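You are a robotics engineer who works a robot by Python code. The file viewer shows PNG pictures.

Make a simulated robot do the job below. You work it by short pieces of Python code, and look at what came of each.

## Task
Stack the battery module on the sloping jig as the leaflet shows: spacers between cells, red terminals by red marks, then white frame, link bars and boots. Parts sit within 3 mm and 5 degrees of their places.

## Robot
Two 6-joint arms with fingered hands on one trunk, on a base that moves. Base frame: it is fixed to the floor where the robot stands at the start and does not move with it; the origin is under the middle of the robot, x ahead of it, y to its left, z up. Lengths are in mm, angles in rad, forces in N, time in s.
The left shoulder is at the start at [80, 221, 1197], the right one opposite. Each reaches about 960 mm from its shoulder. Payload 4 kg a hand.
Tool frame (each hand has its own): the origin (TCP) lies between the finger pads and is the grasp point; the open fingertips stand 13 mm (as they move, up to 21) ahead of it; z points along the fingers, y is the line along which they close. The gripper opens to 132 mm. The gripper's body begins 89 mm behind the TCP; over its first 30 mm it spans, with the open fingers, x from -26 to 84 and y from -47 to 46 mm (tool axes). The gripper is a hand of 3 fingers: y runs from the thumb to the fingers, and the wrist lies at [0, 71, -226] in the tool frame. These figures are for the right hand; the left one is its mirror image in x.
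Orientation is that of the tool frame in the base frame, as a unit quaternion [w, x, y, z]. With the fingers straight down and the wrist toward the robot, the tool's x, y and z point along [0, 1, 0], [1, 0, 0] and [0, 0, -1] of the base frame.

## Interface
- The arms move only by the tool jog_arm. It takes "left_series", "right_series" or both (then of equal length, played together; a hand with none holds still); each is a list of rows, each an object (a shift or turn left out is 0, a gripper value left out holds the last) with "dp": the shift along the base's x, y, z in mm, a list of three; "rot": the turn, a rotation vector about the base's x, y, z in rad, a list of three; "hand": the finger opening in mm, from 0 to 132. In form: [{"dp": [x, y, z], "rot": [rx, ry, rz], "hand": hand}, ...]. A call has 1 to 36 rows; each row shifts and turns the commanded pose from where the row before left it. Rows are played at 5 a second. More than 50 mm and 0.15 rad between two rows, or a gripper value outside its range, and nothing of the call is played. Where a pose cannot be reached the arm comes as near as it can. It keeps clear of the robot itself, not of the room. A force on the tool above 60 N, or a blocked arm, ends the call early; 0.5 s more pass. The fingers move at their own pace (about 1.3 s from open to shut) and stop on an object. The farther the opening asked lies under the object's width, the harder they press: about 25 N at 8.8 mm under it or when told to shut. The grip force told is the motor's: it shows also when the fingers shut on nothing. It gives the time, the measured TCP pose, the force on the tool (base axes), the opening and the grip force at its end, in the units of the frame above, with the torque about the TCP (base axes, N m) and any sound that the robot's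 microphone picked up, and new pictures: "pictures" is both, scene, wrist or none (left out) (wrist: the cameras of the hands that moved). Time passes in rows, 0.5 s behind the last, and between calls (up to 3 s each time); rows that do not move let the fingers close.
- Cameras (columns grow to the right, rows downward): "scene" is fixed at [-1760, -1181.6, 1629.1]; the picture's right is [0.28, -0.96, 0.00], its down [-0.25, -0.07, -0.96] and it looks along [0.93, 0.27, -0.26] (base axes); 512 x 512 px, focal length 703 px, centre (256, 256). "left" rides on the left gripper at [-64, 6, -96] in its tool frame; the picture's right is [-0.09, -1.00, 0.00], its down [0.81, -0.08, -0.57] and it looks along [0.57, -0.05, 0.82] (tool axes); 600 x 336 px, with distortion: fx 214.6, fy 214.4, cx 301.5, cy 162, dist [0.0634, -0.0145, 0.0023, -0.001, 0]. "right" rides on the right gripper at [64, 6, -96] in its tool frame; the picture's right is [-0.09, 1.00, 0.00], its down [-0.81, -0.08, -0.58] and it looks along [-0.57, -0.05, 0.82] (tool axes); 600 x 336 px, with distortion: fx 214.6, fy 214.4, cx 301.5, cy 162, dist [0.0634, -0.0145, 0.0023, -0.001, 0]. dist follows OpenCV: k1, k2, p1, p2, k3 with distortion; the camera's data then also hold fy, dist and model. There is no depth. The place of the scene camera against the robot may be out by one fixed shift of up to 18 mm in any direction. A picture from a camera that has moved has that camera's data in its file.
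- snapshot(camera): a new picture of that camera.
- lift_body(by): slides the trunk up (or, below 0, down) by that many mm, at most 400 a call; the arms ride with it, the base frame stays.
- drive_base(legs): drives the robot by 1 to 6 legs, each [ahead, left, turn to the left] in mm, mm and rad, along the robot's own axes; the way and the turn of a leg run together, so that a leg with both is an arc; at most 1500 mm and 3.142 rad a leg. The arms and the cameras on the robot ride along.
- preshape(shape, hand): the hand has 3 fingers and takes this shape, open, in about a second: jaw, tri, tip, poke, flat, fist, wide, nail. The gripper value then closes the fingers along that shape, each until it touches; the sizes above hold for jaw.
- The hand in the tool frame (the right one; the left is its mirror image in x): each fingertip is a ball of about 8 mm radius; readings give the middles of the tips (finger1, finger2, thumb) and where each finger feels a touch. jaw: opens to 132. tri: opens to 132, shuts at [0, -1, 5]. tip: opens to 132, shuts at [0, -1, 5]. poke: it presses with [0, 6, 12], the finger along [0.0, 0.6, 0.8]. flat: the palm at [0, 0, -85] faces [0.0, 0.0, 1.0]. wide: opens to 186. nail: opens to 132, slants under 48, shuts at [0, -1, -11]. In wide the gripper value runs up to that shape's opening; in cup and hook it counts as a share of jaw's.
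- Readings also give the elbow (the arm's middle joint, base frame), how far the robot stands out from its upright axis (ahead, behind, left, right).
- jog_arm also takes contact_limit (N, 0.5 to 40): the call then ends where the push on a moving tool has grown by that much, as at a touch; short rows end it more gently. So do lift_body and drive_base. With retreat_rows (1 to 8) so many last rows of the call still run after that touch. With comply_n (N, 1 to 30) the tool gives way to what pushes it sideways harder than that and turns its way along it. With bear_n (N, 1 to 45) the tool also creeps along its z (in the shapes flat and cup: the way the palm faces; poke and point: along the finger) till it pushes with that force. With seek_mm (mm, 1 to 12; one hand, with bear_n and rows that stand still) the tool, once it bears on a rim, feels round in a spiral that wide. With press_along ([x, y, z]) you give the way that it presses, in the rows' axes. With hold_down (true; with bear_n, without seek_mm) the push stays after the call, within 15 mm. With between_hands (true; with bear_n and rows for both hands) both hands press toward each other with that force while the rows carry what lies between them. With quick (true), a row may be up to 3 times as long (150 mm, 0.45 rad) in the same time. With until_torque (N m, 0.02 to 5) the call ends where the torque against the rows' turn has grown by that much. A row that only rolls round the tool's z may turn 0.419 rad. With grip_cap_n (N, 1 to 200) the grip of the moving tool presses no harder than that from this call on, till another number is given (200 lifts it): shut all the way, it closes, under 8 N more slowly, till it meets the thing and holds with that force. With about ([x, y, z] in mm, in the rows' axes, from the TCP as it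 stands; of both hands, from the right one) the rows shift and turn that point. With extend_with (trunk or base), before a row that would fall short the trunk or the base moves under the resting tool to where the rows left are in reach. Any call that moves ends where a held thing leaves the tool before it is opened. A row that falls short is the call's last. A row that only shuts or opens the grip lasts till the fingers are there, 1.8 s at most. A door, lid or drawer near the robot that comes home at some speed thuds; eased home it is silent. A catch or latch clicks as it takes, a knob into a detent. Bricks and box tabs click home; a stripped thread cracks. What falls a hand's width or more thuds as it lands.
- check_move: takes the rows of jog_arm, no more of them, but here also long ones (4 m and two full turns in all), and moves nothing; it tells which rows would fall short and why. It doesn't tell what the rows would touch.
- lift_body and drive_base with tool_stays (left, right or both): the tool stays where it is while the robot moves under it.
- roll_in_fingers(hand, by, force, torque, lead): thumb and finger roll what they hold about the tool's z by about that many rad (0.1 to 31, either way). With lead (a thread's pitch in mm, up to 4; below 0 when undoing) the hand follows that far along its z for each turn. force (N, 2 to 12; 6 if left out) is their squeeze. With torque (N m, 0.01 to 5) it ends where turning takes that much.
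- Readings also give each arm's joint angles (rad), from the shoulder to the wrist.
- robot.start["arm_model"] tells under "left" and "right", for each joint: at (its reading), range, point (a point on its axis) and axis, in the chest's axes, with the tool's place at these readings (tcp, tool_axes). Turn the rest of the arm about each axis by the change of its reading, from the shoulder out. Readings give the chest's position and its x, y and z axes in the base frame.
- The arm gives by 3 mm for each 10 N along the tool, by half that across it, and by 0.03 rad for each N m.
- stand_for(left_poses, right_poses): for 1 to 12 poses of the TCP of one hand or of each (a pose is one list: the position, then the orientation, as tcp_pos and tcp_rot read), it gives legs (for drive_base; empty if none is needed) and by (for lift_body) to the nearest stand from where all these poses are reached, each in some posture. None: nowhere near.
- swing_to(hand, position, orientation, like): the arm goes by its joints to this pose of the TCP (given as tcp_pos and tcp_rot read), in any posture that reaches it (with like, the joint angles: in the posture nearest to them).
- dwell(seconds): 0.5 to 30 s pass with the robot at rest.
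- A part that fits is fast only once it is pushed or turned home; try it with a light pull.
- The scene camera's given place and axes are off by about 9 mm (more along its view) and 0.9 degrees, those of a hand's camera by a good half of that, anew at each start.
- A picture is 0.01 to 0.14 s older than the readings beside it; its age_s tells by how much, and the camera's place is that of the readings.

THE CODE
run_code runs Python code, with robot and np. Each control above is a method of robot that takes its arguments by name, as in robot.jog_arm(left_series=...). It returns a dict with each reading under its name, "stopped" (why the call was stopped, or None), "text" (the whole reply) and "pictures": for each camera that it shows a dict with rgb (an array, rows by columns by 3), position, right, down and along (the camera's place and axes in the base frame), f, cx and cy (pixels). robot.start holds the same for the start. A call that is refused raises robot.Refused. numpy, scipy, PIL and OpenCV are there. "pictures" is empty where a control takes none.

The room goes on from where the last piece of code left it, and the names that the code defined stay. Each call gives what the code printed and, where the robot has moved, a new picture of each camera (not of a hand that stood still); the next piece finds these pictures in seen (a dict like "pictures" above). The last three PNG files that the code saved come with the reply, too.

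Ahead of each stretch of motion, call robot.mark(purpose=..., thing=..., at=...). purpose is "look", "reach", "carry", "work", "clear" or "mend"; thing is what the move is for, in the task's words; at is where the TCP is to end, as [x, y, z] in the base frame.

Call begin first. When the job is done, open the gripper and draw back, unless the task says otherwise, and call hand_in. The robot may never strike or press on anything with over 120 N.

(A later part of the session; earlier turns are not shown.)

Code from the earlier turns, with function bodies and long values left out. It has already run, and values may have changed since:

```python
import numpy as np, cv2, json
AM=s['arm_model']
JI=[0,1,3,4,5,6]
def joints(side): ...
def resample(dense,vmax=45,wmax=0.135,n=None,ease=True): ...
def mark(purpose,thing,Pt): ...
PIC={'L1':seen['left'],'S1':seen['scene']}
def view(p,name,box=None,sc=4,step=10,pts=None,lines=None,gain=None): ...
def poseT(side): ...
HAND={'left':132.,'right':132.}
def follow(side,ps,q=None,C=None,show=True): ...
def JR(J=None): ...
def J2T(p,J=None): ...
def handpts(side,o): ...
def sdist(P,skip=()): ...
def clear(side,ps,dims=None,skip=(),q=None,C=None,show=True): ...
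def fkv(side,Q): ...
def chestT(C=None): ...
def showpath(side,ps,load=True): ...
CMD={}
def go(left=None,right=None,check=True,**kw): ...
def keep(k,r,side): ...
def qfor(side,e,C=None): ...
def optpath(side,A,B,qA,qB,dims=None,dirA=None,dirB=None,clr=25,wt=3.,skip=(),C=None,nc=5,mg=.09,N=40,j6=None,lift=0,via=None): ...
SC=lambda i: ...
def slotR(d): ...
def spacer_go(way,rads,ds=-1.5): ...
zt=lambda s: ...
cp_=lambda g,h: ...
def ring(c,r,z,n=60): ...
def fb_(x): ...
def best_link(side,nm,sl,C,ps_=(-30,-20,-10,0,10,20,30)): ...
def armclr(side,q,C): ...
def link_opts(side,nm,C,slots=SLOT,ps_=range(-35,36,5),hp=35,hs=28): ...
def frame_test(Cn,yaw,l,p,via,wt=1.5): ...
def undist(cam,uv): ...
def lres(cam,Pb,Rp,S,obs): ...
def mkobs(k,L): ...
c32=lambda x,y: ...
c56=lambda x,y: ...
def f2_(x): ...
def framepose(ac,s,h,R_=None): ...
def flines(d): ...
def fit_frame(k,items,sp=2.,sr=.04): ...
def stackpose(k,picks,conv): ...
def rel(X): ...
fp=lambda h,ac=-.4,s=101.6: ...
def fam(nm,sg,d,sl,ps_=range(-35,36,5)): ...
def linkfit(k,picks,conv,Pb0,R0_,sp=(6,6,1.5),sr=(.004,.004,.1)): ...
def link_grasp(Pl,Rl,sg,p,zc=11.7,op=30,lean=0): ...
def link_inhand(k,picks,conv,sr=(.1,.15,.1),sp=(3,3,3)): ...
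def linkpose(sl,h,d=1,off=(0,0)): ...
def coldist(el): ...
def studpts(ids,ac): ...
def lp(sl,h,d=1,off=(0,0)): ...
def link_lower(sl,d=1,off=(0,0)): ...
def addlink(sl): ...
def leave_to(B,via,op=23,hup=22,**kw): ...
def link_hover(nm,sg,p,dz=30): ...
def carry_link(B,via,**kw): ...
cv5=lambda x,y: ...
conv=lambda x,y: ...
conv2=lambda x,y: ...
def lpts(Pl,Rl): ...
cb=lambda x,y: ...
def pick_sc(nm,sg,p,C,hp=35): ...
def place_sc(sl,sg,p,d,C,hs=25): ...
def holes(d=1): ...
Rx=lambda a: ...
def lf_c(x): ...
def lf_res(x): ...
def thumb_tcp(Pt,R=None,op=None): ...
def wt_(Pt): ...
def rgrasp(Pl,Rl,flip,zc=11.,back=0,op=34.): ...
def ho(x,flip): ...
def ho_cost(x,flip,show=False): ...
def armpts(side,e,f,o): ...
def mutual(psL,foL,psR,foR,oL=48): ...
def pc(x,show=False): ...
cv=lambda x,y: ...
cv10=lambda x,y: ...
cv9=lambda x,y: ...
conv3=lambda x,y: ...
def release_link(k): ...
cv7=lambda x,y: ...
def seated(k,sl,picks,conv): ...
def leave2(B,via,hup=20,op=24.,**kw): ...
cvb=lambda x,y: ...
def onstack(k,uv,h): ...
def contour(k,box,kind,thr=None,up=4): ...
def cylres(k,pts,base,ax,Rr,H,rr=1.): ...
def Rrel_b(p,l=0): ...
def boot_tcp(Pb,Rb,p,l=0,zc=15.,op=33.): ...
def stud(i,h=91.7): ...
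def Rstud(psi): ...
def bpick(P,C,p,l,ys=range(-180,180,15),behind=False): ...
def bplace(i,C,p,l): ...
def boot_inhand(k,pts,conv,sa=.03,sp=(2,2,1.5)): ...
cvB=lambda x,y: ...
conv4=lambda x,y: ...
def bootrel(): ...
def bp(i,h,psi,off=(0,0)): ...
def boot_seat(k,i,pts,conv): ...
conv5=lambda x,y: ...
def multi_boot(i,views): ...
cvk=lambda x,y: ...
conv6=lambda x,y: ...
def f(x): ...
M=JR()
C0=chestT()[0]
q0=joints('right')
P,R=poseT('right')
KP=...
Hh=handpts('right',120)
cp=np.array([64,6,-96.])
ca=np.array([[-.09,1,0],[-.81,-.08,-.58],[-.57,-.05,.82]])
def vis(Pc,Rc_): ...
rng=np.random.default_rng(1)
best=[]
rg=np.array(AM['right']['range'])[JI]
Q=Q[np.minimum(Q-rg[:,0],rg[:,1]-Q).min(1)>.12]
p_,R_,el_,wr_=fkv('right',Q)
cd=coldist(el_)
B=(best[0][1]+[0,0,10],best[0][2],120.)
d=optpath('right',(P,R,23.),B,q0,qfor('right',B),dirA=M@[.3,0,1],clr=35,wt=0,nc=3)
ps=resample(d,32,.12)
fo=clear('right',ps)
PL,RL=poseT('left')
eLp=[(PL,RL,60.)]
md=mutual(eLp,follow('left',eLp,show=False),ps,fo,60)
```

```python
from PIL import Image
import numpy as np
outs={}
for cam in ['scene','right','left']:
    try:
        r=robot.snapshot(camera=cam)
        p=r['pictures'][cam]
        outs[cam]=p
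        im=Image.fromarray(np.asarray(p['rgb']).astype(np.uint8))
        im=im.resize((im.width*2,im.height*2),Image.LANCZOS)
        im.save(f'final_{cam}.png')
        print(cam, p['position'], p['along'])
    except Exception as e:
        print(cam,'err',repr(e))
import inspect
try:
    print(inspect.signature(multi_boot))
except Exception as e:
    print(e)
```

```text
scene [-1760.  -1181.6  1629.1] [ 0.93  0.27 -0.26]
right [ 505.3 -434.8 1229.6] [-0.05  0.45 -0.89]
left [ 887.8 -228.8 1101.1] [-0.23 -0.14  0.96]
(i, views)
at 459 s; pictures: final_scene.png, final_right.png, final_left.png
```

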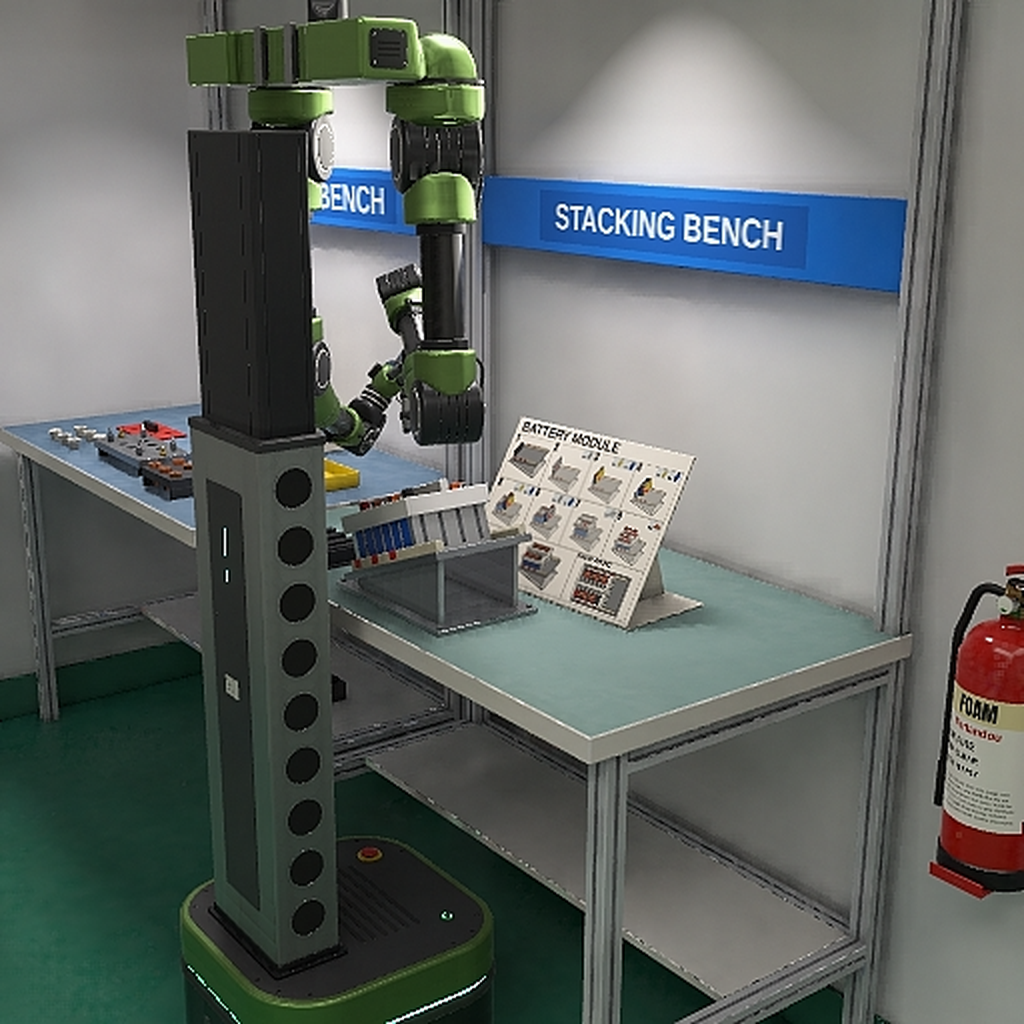

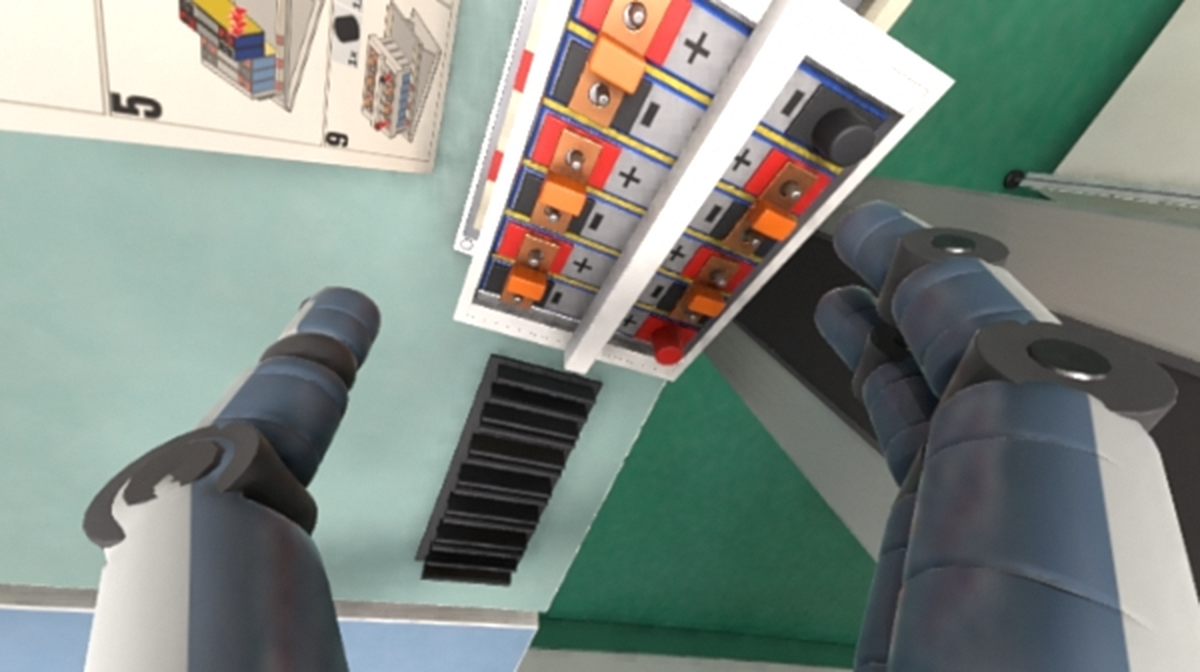

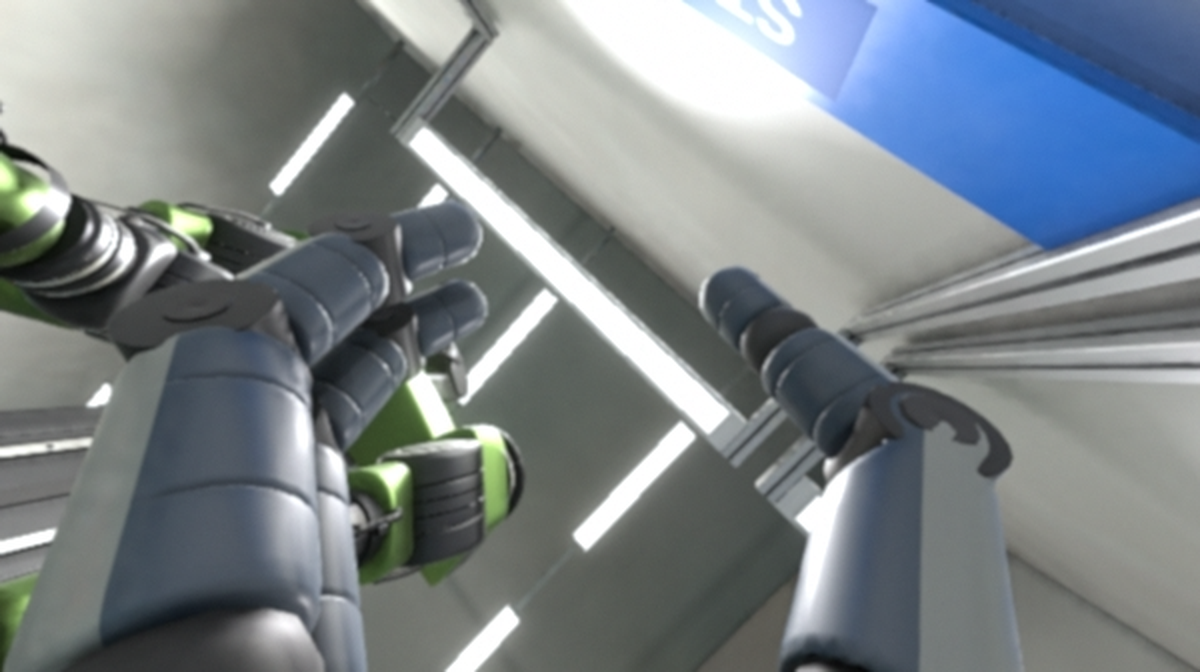

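```python
im=Image.fromarray(np.asarray(outs['right']['rgb']).astype(np.uint8))
im.crop((215,0,485,200)).resize((1350,1000),Image.BICUBIC).save('z_right.png')
im=Image.fromarray(np.asarray(outs['scene']['rgb']).astype(np.uint8))
im.crop((155,200,355,325)).resize((1400,875),Image.BICUBIC).save('z_scene.png')
```

```text
at 459 s; pictures: z_right.png, z_scene.png
```

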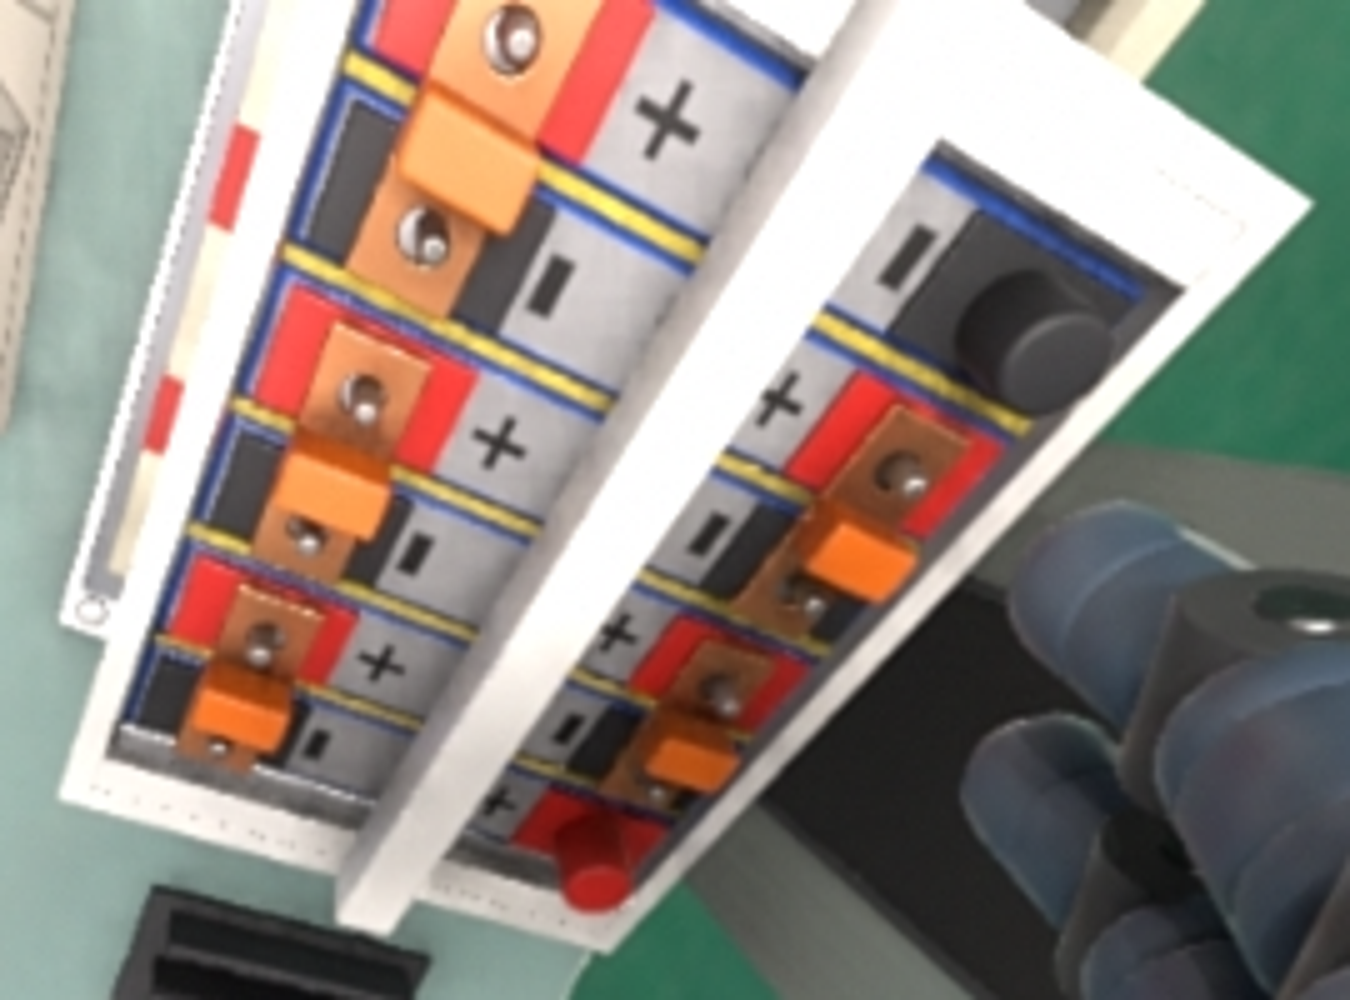

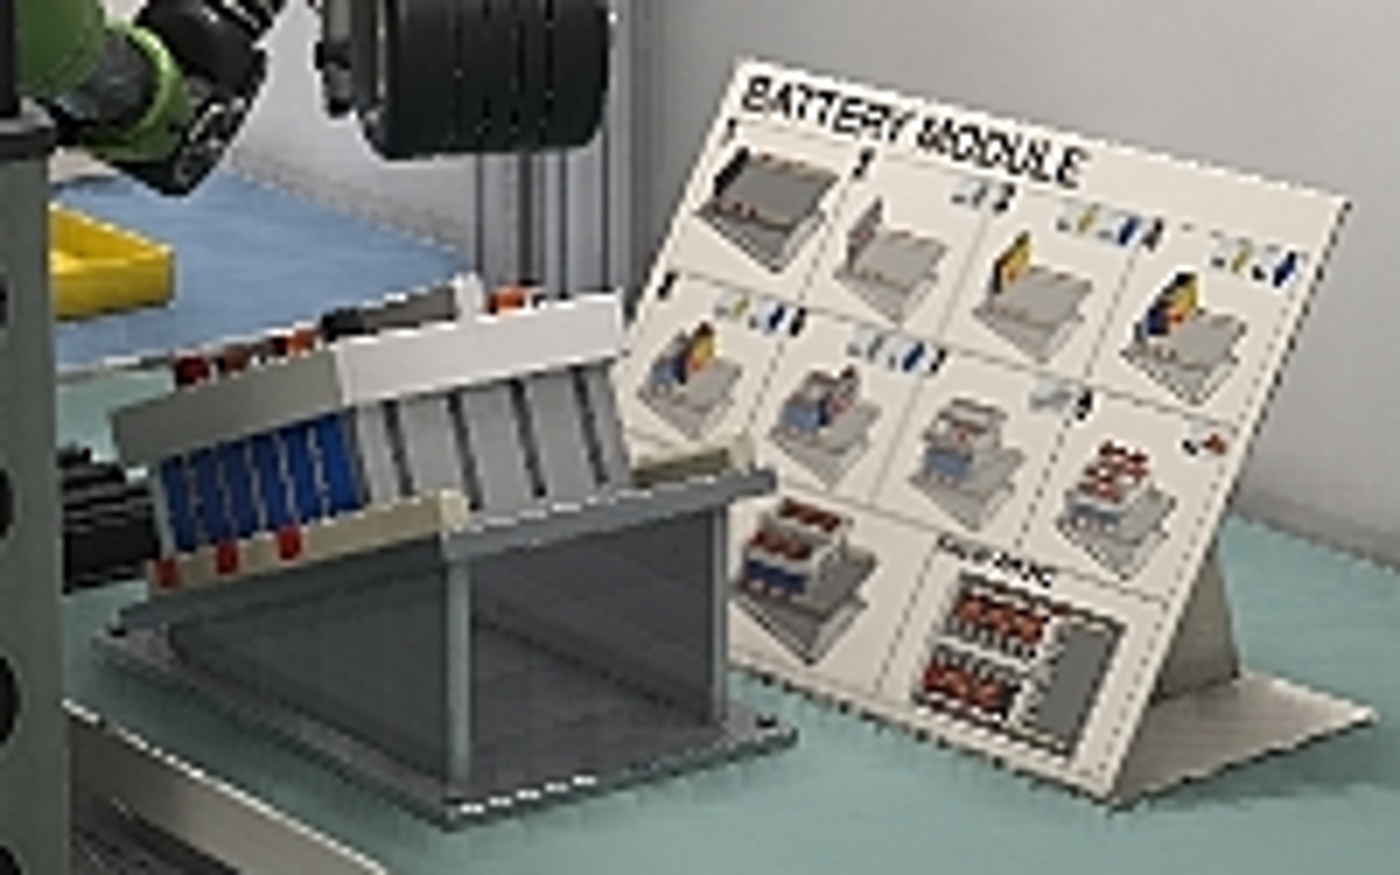

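Request:
hand_in()

```text
Handed in.
```

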